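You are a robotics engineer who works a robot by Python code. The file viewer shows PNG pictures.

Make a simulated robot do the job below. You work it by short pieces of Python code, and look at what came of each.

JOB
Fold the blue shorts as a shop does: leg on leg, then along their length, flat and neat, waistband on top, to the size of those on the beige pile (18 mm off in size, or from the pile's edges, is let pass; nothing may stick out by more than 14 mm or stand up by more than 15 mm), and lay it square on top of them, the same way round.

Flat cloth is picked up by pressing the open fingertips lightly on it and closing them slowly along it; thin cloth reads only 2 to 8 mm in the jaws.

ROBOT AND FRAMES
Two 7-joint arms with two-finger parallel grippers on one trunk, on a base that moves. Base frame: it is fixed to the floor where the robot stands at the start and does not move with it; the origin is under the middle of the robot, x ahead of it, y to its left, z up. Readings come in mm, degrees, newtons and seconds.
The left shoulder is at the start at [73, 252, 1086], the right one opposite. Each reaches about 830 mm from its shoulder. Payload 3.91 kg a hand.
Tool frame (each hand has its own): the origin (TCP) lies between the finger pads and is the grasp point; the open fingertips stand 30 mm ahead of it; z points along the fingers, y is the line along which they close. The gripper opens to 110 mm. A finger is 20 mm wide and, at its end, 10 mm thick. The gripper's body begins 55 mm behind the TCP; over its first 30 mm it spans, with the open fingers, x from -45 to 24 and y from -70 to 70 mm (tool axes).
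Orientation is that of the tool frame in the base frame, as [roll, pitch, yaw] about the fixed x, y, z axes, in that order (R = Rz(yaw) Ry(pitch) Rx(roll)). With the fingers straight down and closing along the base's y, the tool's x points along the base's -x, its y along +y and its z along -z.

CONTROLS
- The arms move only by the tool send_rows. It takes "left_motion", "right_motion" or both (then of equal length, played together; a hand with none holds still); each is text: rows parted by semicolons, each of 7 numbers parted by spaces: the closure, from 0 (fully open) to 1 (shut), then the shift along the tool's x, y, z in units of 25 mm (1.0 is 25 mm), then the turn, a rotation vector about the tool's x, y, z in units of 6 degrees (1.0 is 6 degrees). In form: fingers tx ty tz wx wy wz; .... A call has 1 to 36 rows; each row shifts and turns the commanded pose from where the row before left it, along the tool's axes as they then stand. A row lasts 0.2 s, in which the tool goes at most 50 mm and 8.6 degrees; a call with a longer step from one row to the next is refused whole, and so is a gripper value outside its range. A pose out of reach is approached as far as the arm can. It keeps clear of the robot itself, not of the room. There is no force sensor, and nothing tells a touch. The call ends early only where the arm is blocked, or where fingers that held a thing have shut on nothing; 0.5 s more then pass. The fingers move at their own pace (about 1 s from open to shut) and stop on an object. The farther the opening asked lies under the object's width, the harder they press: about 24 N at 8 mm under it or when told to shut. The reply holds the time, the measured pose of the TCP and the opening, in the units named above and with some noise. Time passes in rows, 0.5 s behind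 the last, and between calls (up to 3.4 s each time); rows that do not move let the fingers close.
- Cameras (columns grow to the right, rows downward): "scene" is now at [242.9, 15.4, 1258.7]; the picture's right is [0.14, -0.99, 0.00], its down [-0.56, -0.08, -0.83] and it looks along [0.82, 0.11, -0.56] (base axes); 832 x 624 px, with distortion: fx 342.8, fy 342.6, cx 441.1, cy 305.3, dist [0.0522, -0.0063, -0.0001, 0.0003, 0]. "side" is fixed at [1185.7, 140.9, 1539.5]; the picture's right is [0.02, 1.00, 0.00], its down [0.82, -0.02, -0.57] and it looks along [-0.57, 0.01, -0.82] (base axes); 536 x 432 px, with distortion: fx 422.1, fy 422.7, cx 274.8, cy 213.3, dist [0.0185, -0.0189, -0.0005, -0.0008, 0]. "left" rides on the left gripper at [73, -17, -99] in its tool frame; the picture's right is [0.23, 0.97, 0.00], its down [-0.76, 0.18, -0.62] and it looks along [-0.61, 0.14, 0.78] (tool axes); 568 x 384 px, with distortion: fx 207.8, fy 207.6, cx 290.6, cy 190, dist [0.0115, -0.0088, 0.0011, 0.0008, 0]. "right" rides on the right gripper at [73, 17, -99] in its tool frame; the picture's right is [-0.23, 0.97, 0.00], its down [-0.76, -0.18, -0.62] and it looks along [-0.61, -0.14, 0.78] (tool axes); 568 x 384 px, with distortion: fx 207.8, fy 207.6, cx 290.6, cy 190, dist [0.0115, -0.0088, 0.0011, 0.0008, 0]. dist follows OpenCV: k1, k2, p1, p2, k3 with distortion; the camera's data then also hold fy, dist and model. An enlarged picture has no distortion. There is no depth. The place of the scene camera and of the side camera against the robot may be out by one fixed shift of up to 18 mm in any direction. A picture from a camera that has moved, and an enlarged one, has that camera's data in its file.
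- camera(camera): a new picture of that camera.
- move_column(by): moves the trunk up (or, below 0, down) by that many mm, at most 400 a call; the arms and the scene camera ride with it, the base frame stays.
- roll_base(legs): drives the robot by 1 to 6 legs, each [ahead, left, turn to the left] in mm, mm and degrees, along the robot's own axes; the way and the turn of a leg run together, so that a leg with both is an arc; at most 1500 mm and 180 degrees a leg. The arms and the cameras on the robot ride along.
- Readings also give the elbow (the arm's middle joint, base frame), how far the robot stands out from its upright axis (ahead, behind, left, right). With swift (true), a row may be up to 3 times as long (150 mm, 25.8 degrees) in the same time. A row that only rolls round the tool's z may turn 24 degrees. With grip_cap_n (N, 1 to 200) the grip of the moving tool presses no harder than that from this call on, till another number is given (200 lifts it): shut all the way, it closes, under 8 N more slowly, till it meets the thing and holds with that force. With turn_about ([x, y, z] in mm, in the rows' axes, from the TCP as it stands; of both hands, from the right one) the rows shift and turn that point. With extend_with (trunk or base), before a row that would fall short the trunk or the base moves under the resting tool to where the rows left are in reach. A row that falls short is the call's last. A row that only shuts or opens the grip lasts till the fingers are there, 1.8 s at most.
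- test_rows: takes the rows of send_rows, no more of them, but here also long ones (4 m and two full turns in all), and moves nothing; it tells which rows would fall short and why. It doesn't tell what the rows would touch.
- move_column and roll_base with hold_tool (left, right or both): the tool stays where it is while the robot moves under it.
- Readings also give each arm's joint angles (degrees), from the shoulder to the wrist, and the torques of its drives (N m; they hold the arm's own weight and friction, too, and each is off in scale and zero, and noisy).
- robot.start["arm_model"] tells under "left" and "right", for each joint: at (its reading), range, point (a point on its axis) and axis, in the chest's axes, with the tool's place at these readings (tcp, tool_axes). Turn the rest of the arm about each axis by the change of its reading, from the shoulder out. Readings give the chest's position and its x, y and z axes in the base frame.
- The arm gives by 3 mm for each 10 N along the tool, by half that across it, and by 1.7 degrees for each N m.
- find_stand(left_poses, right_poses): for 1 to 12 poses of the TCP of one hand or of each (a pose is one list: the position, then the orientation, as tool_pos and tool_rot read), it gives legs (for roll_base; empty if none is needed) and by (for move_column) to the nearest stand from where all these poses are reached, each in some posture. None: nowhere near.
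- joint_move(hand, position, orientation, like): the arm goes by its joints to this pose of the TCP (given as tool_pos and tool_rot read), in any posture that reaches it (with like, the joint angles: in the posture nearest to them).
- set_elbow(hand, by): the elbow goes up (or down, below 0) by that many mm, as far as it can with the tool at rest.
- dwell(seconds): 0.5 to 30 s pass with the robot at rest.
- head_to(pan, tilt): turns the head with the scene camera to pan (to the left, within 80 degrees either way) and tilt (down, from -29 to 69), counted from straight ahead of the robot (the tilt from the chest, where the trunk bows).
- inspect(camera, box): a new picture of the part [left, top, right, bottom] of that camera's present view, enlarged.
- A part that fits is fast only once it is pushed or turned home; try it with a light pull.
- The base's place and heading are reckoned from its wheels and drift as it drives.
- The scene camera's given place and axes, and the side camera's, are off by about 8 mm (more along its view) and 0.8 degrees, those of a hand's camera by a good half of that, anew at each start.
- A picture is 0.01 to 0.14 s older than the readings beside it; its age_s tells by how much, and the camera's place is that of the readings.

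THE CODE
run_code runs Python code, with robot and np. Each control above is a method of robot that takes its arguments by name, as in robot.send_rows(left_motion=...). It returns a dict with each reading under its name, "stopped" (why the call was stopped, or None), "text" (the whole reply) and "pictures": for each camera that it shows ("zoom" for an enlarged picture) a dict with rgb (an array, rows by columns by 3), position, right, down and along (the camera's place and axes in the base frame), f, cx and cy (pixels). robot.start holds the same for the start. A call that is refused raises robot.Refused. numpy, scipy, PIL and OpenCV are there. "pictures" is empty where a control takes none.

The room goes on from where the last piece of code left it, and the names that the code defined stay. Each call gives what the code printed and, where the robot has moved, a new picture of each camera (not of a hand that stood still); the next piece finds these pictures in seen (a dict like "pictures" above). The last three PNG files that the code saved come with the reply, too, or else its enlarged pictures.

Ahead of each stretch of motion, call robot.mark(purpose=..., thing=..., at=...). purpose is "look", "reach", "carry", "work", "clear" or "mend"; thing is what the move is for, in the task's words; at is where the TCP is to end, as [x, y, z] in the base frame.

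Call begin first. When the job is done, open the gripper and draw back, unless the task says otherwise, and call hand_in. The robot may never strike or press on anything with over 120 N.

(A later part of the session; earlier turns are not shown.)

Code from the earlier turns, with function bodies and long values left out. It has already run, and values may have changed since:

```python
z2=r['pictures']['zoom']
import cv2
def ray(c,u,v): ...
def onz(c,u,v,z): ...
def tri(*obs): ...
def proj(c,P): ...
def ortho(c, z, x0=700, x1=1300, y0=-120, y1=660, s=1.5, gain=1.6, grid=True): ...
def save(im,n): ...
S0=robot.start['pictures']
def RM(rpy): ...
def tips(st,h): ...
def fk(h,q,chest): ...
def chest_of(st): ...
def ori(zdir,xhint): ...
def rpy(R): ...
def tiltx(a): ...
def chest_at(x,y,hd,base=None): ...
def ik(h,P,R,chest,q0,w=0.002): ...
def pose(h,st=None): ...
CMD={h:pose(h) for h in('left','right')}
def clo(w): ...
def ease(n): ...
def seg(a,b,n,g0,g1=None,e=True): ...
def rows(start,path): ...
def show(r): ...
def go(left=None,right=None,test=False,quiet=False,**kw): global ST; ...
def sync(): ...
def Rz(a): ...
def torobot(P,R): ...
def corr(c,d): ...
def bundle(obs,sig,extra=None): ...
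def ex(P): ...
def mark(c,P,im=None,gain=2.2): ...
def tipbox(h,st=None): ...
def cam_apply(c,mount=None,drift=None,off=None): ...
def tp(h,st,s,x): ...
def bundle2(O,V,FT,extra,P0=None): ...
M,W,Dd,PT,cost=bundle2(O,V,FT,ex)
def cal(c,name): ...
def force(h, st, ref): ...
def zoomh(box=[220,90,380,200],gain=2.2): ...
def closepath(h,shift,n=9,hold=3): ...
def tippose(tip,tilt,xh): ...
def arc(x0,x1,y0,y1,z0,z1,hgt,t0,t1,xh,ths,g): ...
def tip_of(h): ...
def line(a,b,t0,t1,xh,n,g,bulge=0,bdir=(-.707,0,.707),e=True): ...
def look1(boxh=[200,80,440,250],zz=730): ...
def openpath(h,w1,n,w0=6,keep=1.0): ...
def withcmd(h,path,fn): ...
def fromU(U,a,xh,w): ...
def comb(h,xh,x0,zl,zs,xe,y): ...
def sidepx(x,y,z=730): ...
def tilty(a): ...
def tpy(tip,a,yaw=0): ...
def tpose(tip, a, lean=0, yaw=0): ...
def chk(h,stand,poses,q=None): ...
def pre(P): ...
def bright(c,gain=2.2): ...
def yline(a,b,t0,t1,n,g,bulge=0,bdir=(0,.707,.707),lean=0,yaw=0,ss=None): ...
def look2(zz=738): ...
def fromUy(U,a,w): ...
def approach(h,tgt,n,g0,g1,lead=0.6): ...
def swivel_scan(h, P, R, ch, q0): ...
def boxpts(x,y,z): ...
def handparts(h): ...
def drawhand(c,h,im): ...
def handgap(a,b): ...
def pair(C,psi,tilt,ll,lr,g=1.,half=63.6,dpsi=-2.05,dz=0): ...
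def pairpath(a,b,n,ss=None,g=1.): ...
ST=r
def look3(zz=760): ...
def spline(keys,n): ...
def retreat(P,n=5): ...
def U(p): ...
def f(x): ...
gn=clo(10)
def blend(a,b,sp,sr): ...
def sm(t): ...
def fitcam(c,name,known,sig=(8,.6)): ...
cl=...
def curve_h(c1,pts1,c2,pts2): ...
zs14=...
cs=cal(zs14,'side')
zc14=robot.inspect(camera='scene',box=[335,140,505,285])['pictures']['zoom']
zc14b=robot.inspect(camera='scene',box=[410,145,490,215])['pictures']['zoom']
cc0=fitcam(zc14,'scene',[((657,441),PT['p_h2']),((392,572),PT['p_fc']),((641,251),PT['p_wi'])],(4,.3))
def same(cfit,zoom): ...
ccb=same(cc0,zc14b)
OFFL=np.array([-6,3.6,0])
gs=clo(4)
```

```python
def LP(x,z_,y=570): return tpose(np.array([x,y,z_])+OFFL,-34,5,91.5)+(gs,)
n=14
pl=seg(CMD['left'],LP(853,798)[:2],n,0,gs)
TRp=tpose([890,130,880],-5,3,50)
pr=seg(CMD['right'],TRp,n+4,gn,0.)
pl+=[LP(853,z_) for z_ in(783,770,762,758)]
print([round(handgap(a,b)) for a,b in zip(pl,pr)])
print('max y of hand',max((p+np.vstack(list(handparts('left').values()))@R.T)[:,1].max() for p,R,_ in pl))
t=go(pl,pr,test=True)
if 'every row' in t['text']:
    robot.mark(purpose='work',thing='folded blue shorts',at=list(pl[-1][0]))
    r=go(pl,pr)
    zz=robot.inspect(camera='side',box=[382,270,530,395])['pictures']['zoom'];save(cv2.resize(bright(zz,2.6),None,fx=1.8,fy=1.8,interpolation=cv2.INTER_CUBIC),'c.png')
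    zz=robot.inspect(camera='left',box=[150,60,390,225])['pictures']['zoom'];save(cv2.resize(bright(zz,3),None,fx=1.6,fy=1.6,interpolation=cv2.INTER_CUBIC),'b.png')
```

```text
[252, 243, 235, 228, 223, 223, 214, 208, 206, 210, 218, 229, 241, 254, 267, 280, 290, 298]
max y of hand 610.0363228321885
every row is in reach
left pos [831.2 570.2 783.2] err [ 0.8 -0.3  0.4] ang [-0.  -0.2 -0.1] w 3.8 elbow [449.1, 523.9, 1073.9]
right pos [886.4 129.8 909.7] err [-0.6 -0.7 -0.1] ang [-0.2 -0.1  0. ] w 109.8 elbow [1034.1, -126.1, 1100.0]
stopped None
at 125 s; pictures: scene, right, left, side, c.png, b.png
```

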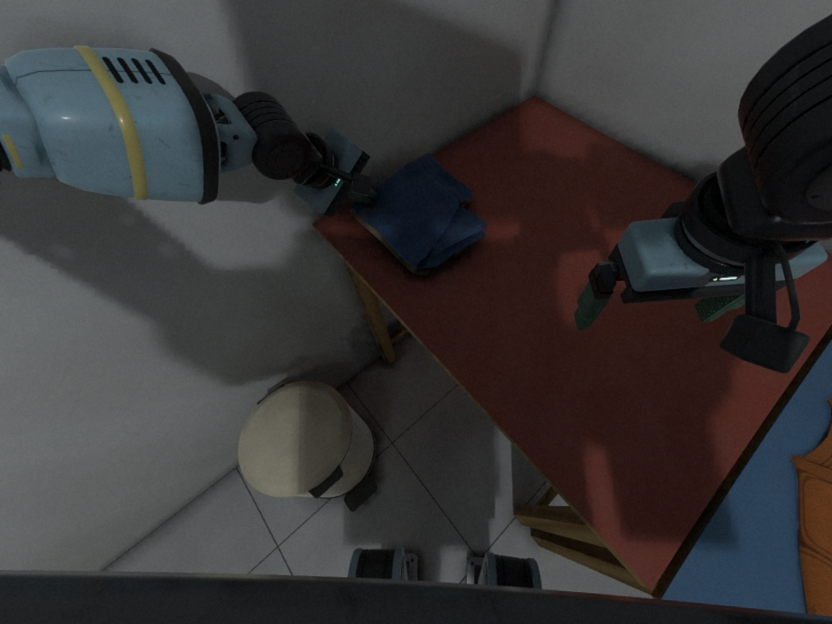

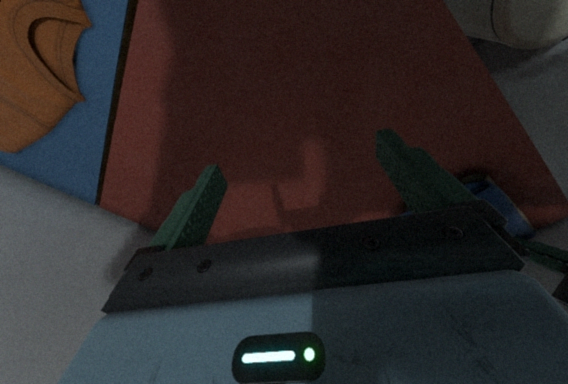

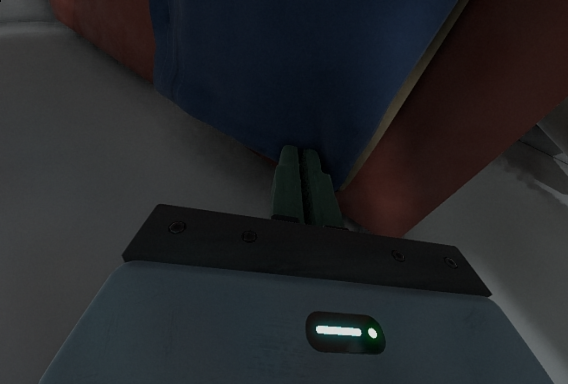

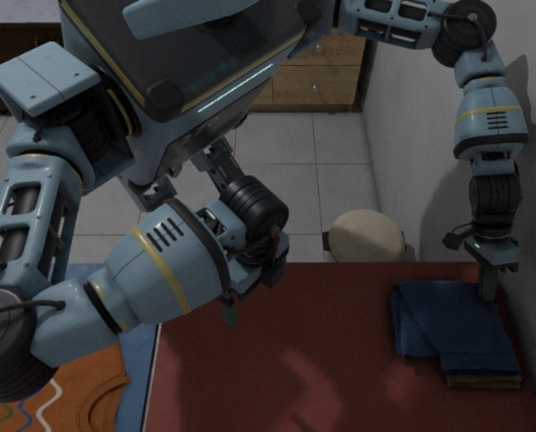

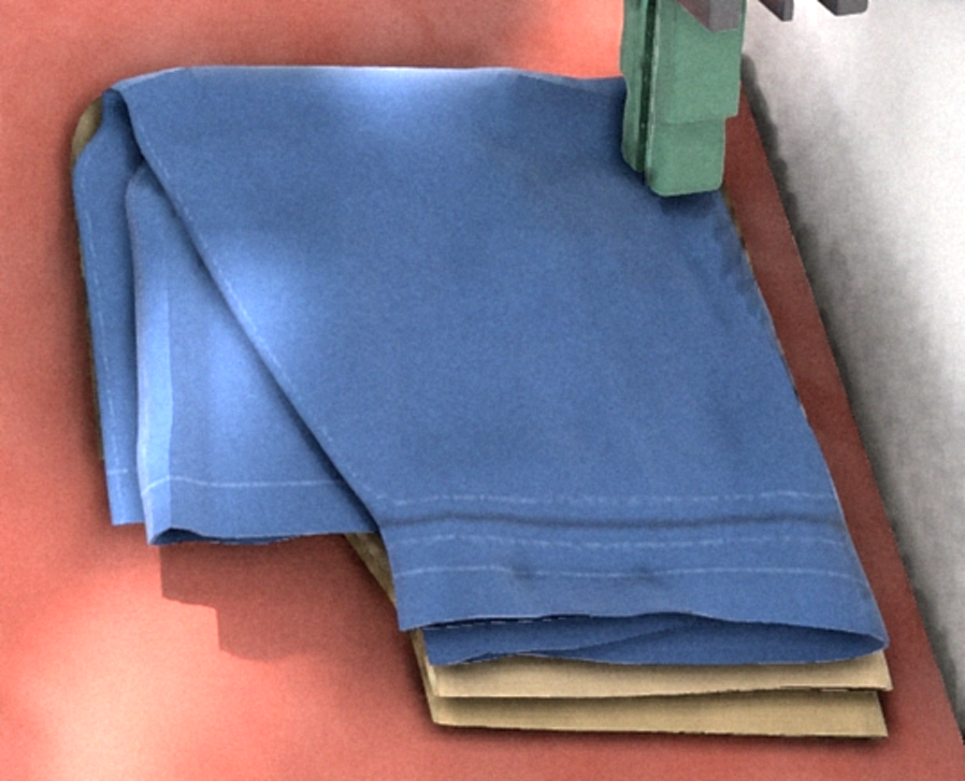

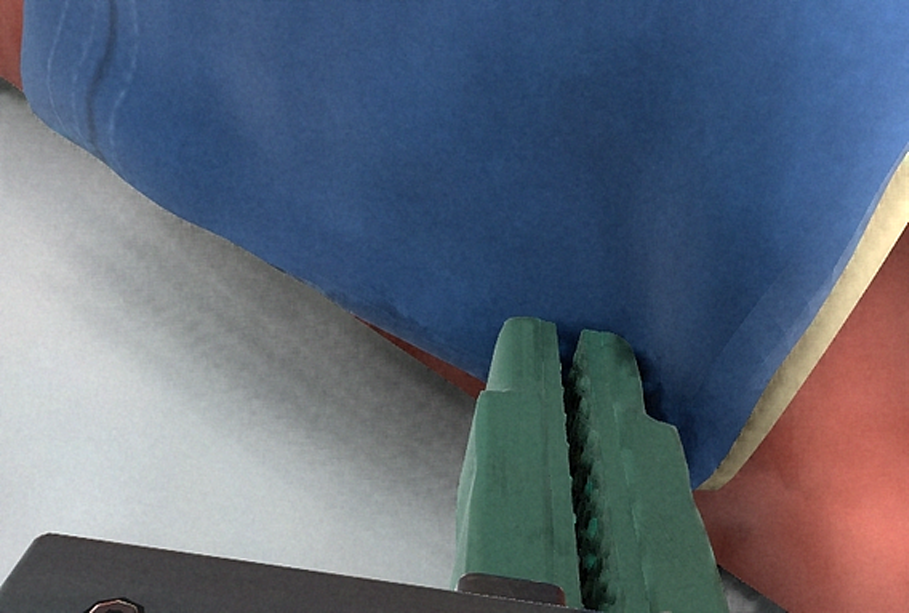

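```python
pl=[LP(853,770),LP(860,790),LP(893,790),LP(900,772),LP(900,758),LP(900,758),
    LP(900,770),LP(907,790),LP(940,790),LP(947,772),LP(947,758),LP(947,758),
    LP(947,770),LP(953,790),LP(982,790),LP(988,772),LP(988,757),LP(988,757),
    LP(988,770),LP(987,789,562),LP(982,789,525),LP(982,772,518),LP(982,757,518),LP(982,757,518),LP(982,770,518),LP(978,792,520),LP(955,815,525),LP(915,838,530),LP(875,850,532)]
t=go(left=pl,test=True)
if 'every row' in t['text']:
    robot.mark(purpose='work',thing='folded blue shorts',at=list(pl[22][0]))
    r=go(left=pl)
    zs15=robot.inspect(camera='side',box=[382,270,530,395])['pictures']['zoom'];save(cv2.resize(bright(zs15,2.6),None,fx=1.8,fy=1.8,interpolation=cv2.INTER_CUBIC),'c.png')
    zc15=robot.inspect(camera='scene',box=[335,140,505,285])['pictures']['zoom'];save(bright(zc15,3.2),'a.png')
    zc15b=robot.inspect(camera='scene',box=[410,145,490,215])['pictures']['zoom'];save(bright(zc15b,3.2),'b.png')
```

```text
every row is in reach
left pos [852.8 531.7 873.6] err [ 0.4 -0.8 -1.2] ang [ 0.1 -0.1 -0.1] w 3.8 elbow [456.9, 518.0, 1136.0]
stopped None
at 131 s; pictures: scene, left, side, c.png, a.png, b.png
```

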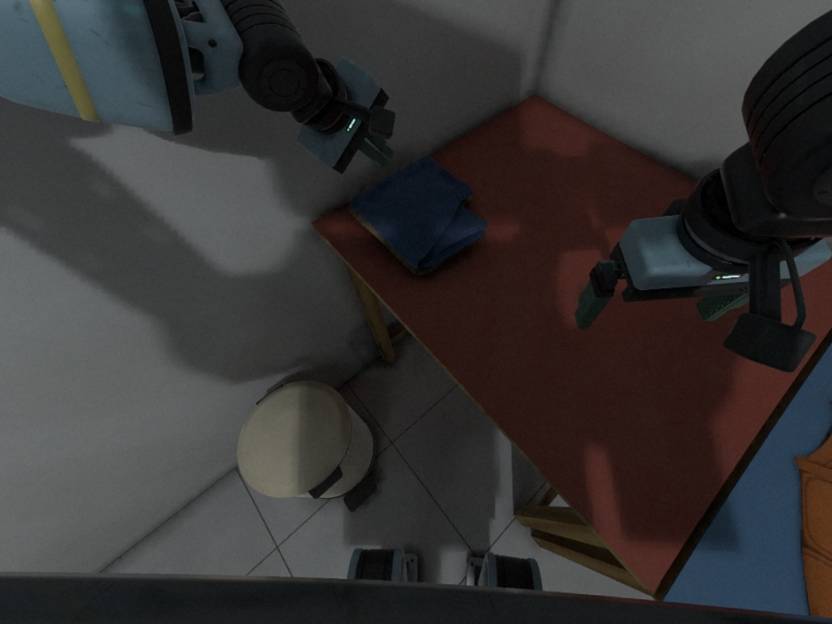

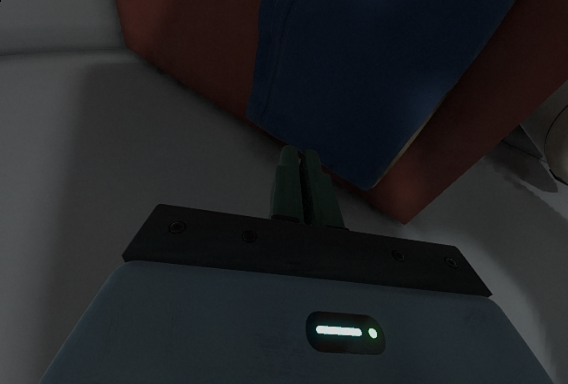

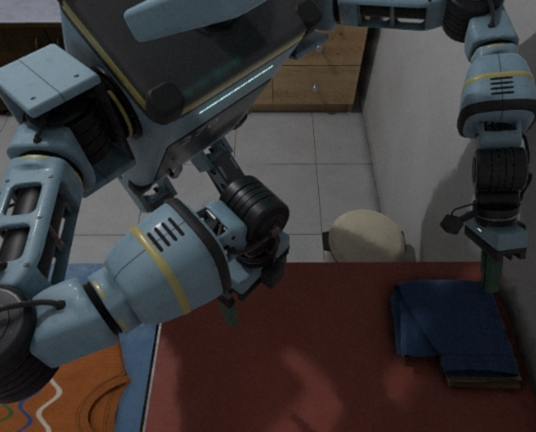

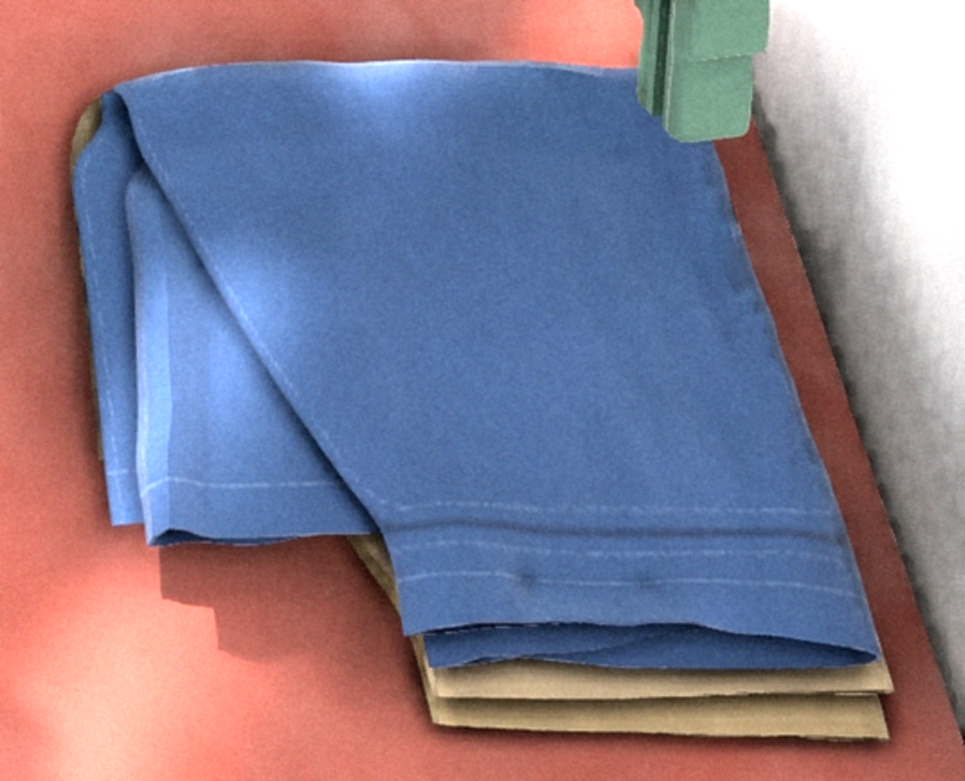

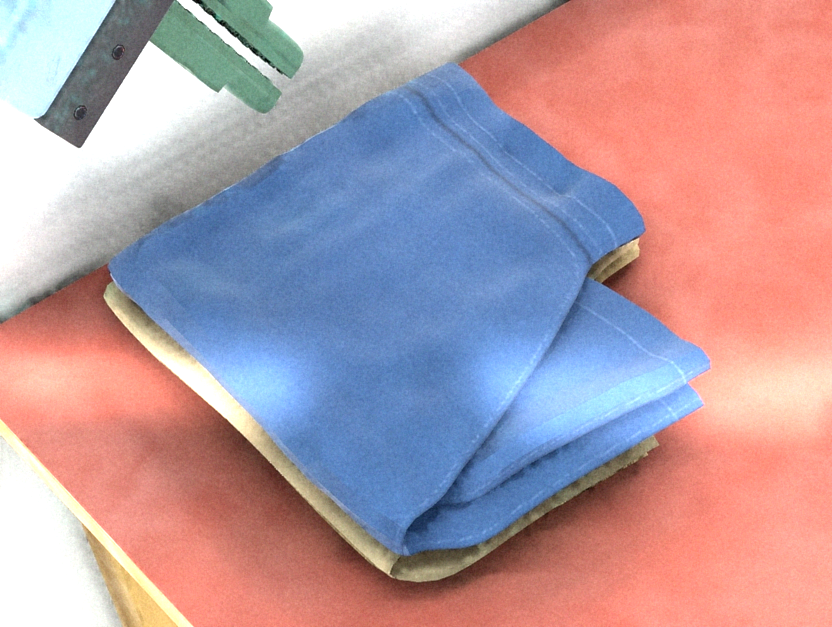

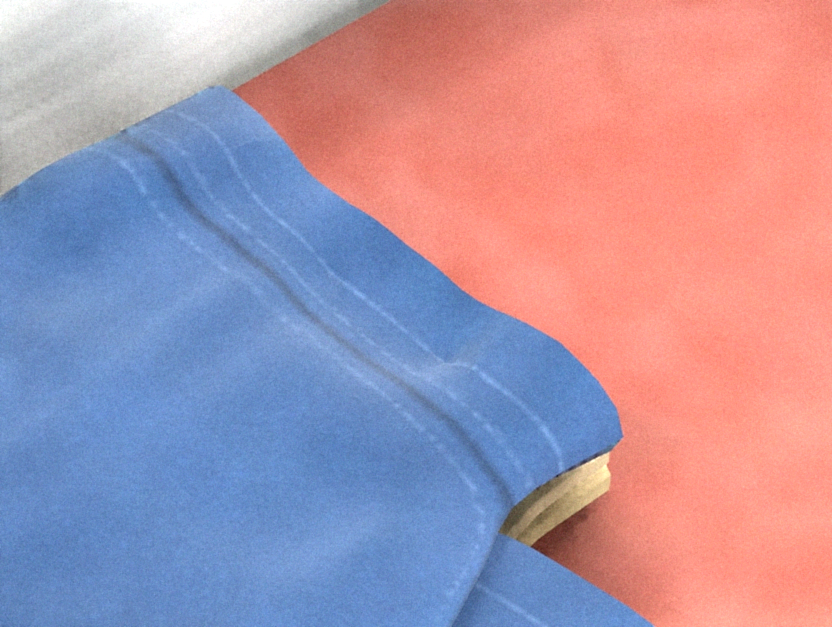

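```python
print(zc14['position'],zc15['position'])
offc=np.array([2.4,-3.2,3.5,.2,-.2,-.3])
c15=cam_apply(zc15,M['scene'],None,offc);c15b=cam_apply(zc15b,M['scene'],None,offc);cs=cal(zs15,'side')
print('pile waist corner',tri((cs,*U((440,698))),(c15b,609,456)),'pile h2',tri((cs,*U((101,459))),(c15,657,440)))
print('top edge');curve_h(cs,[U(p) for p in[(405,635),(440,629),(500,625),(560,624),(620,627),(700,625),(780,636),(850,647),(872,653)]],c15b,[(623,437),(617,410),(590,373),(560,345),(520,321),(478,301),(420,253),(370,213),(320,183),(290,148),(262,116),(235,92),(215,86)])
print('seam');curve_h(cs,[U(p) for p in[(400,529),(480,523),(540,529),(620,533),(700,536),(780,534),(825,535)]],c15b,[(510,502),(490,467),(455,428),(400,383),(340,337),(280,283),(215,228),(178,190),(150,150),(127,131)])
print('straight edge');
for p in[(112,258),(135,237),(170,217),(215,194),(265,166),(300,144),(340,121),(375,98),(405,86),(430,73),(450,63)]:
    o,d=ray(c15,*p);print((o+d*(581-o[1])/d[1]).round(),end=' ')
print('\nnose');curve_h(cs,[U(p) for p in[(150,77),(220,64),(300,61),(400,61),(500,62),(600,69)]],c15,[(402,545),(370,520),(320,480),(270,432),(220,380),(170,330),(125,288),(110,268)])
a=ortho(cs,756,780,1040,350,630,s=2.4,gain=2.4)
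pile=np.array([onz(cal(z2,'side'),u,v,zz_) for u,v,zz_ in[(467,347,744),(254,350,744),(214,264,742),(134,266,741),(130,243,738),(102,242,738),(89,95,736),(106,70,742),(200,64,742),(355,65,742),(377,80,742)]]);print(pile)
cv2.polylines(a,[np.c_[(630-pile[:,1])*2.4,(1040-pile[:,0])*2.4].astype(np.int32)],True,(255,255,0),1)
save(a,'a.png')
```

```text
[ 618.9  130.  1214. ] [ 619.5  130.  1213.1]
pile waist corner (array([1002.5,  462.1,  744.6]), [0.9, 0.9]) pile h2 (array([931.3, 380.5, 741.9]), [1.4, 1.4])
top edge
   [990.6 447.5 765.5] 11.2
   [990.8 455.  772. ] 0.8
   [991.1 470.5 775.5] 0.8
   [990.8 488.  773.5] 1.1
   [991.8 504.8 772.5] 0.3
   [992.  526.9 773. ] 0.5
   [995.  549.2 771. ] 1.0
   [998.5 567.5 771. ] 0.1
   [1000.   573.6  770. ] 0.7
seam
   [961.8 453.2 766.5] 0.3
   [962.6 473.6 773. ] 0.8
   [964.3 490.8 771.5] 1.0
   [965.7 513.6 770.5] 1.2
   [967.3 535.7 771. ] 1.0
   [968.1 557.2 773.5] 0.9
   [969.5 568.1 776.5] 1.1
straight edge
[820. 581. 768.] [832. 581. 771.] [849. 581. 771.] [872. 581. 770.] [898. 581. 769.] [916. 581. 770.] [938. 581. 770.] [958. 581. 771.] [974. 581. 769.] [989. 581. 768.] [1000.  581.  767.] 
nose
   [816.1 412.8 759. ] 0.8
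   [813.4 435.2 761.5] 0.7
   [813.  460.9 761.5] 0.3
   [814.1 492.5 762. ] 0.7
   [815.6 524.  762.5] 0.6
   [817.5 556.8 759.5] 0.5
[[1003.4  591.2  744. ]
 [1001.5  460.1  744. ]
 [ 948.3  449.1  742. ]
 [ 947.8  398.1  741. ]
 [ 932.2  399.5  738. ]
 [ 931.   381.5  738. ]
 [ 827.8  392.7  736. ]
 [ 812.   406.3  742. ]
 [ 809.2  473.3  742. ]
 [ 812.9  582.1  742. ]
 [ 824.7  593.9  742. ]]
at 131 s; pictures: a.png
```

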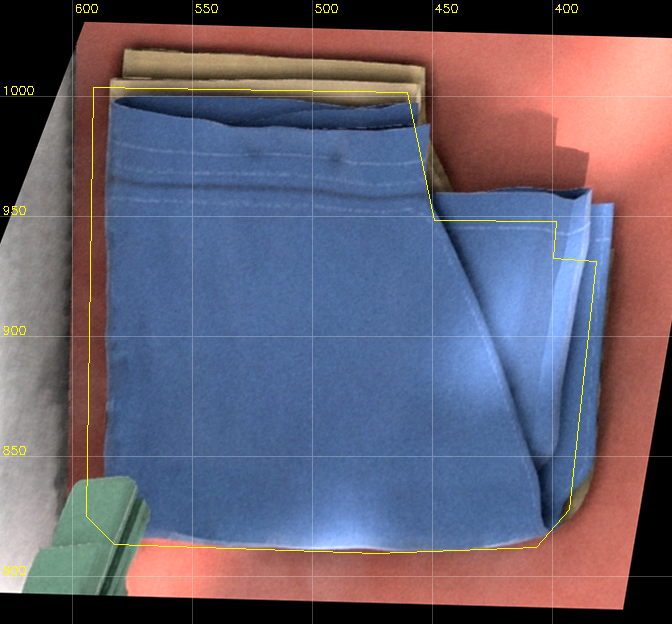

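```python
pl=seg(CMD['left'],tpose([700,490,905],-18,3,70),10,gs,0.)
t=go(left=pl,test=True)
if 'every row' in t['text']:
    robot.mark(purpose='clear',thing='folded blue shorts',at=list(pl[-1][0]))
    r=go(left=pl)
    zs16=robot.inspect(camera='side',box=[382,270,530,395])['pictures']['zoom'];save(cv2.resize(bright(zs16,2.6),None,fx=1.6,fy=1.6,interpolation=cv2.INTER_CUBIC),'c.png')
    zc16=robot.inspect(camera='scene',box=[335,140,505,285])['pictures']['zoom'];save(bright(zc16,3.2),'a.png')
    now=robot.camera(camera='side')['pictures']['side']
    save(np.hstack([bright(S0['side'],1.7),bright(now,1.7)]),'b.png')
```

```text
every row is in reach
left pos [690.8 491.4 932.4] err [ 0.  -0.3 -1.1] ang [-0.2 -0.3 -0.1] w 109.8 elbow [329.9, 529.0, 1174.9]
stopped None
at 134 s; pictures: scene, left, side, c.png, a.png, b.png
```

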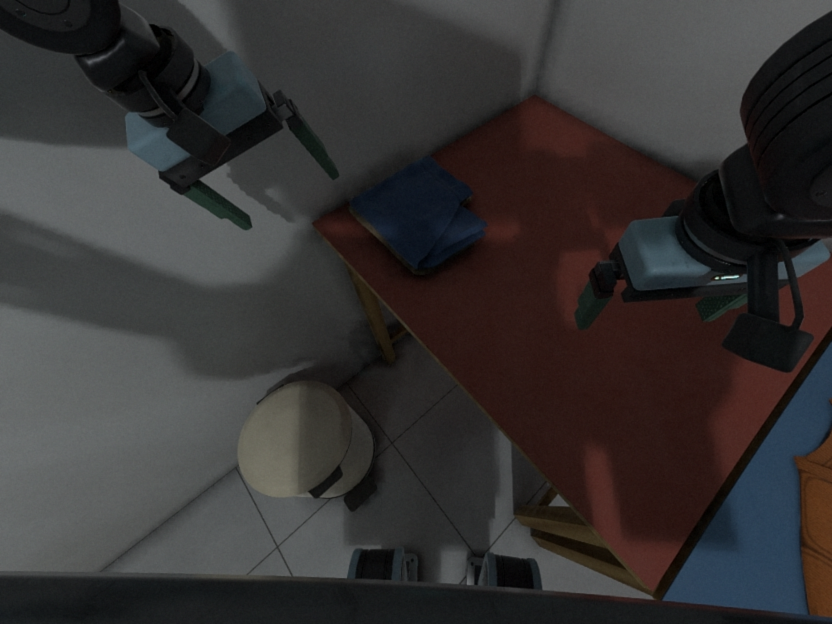

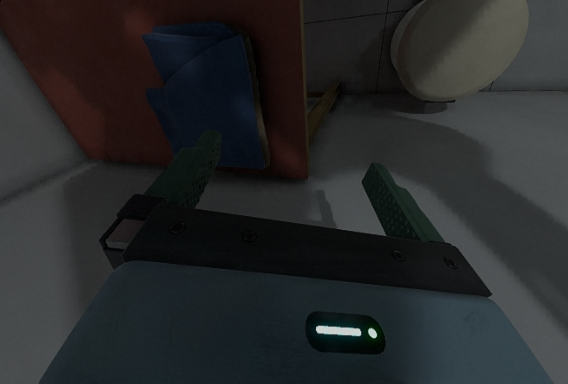

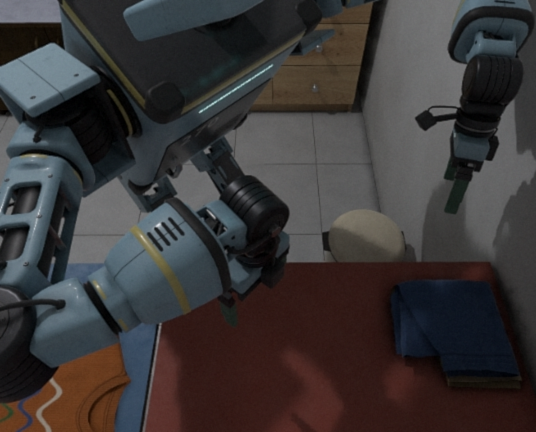

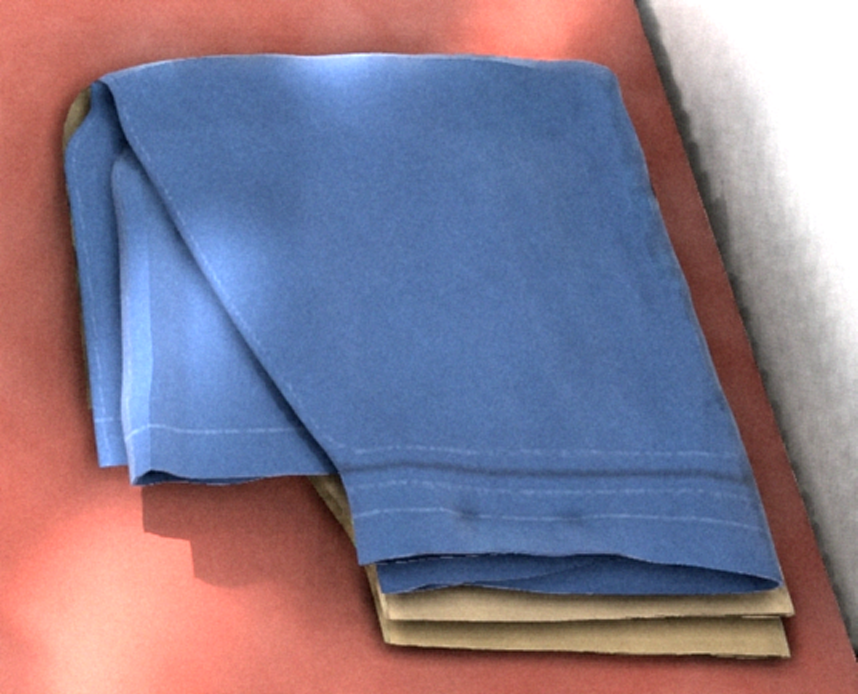

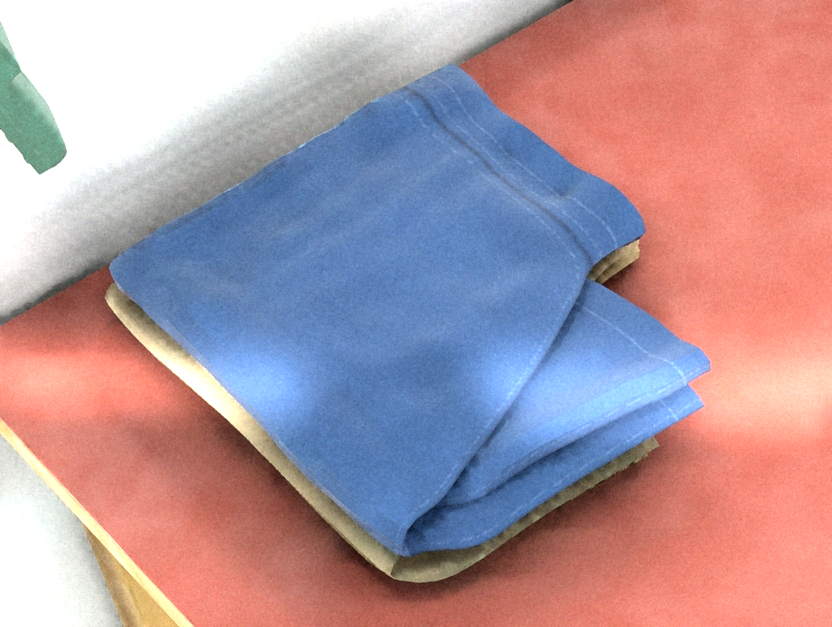

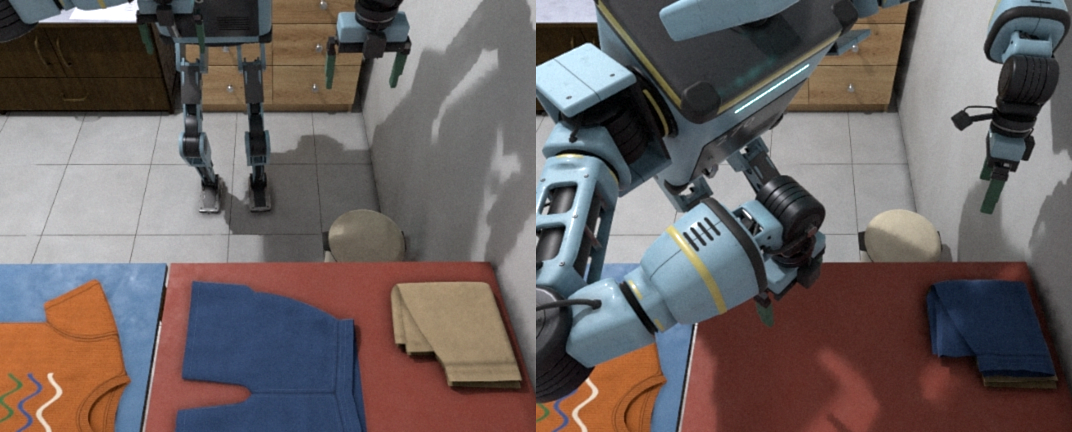

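Request:
hand_in()

```text
Handed in.
```

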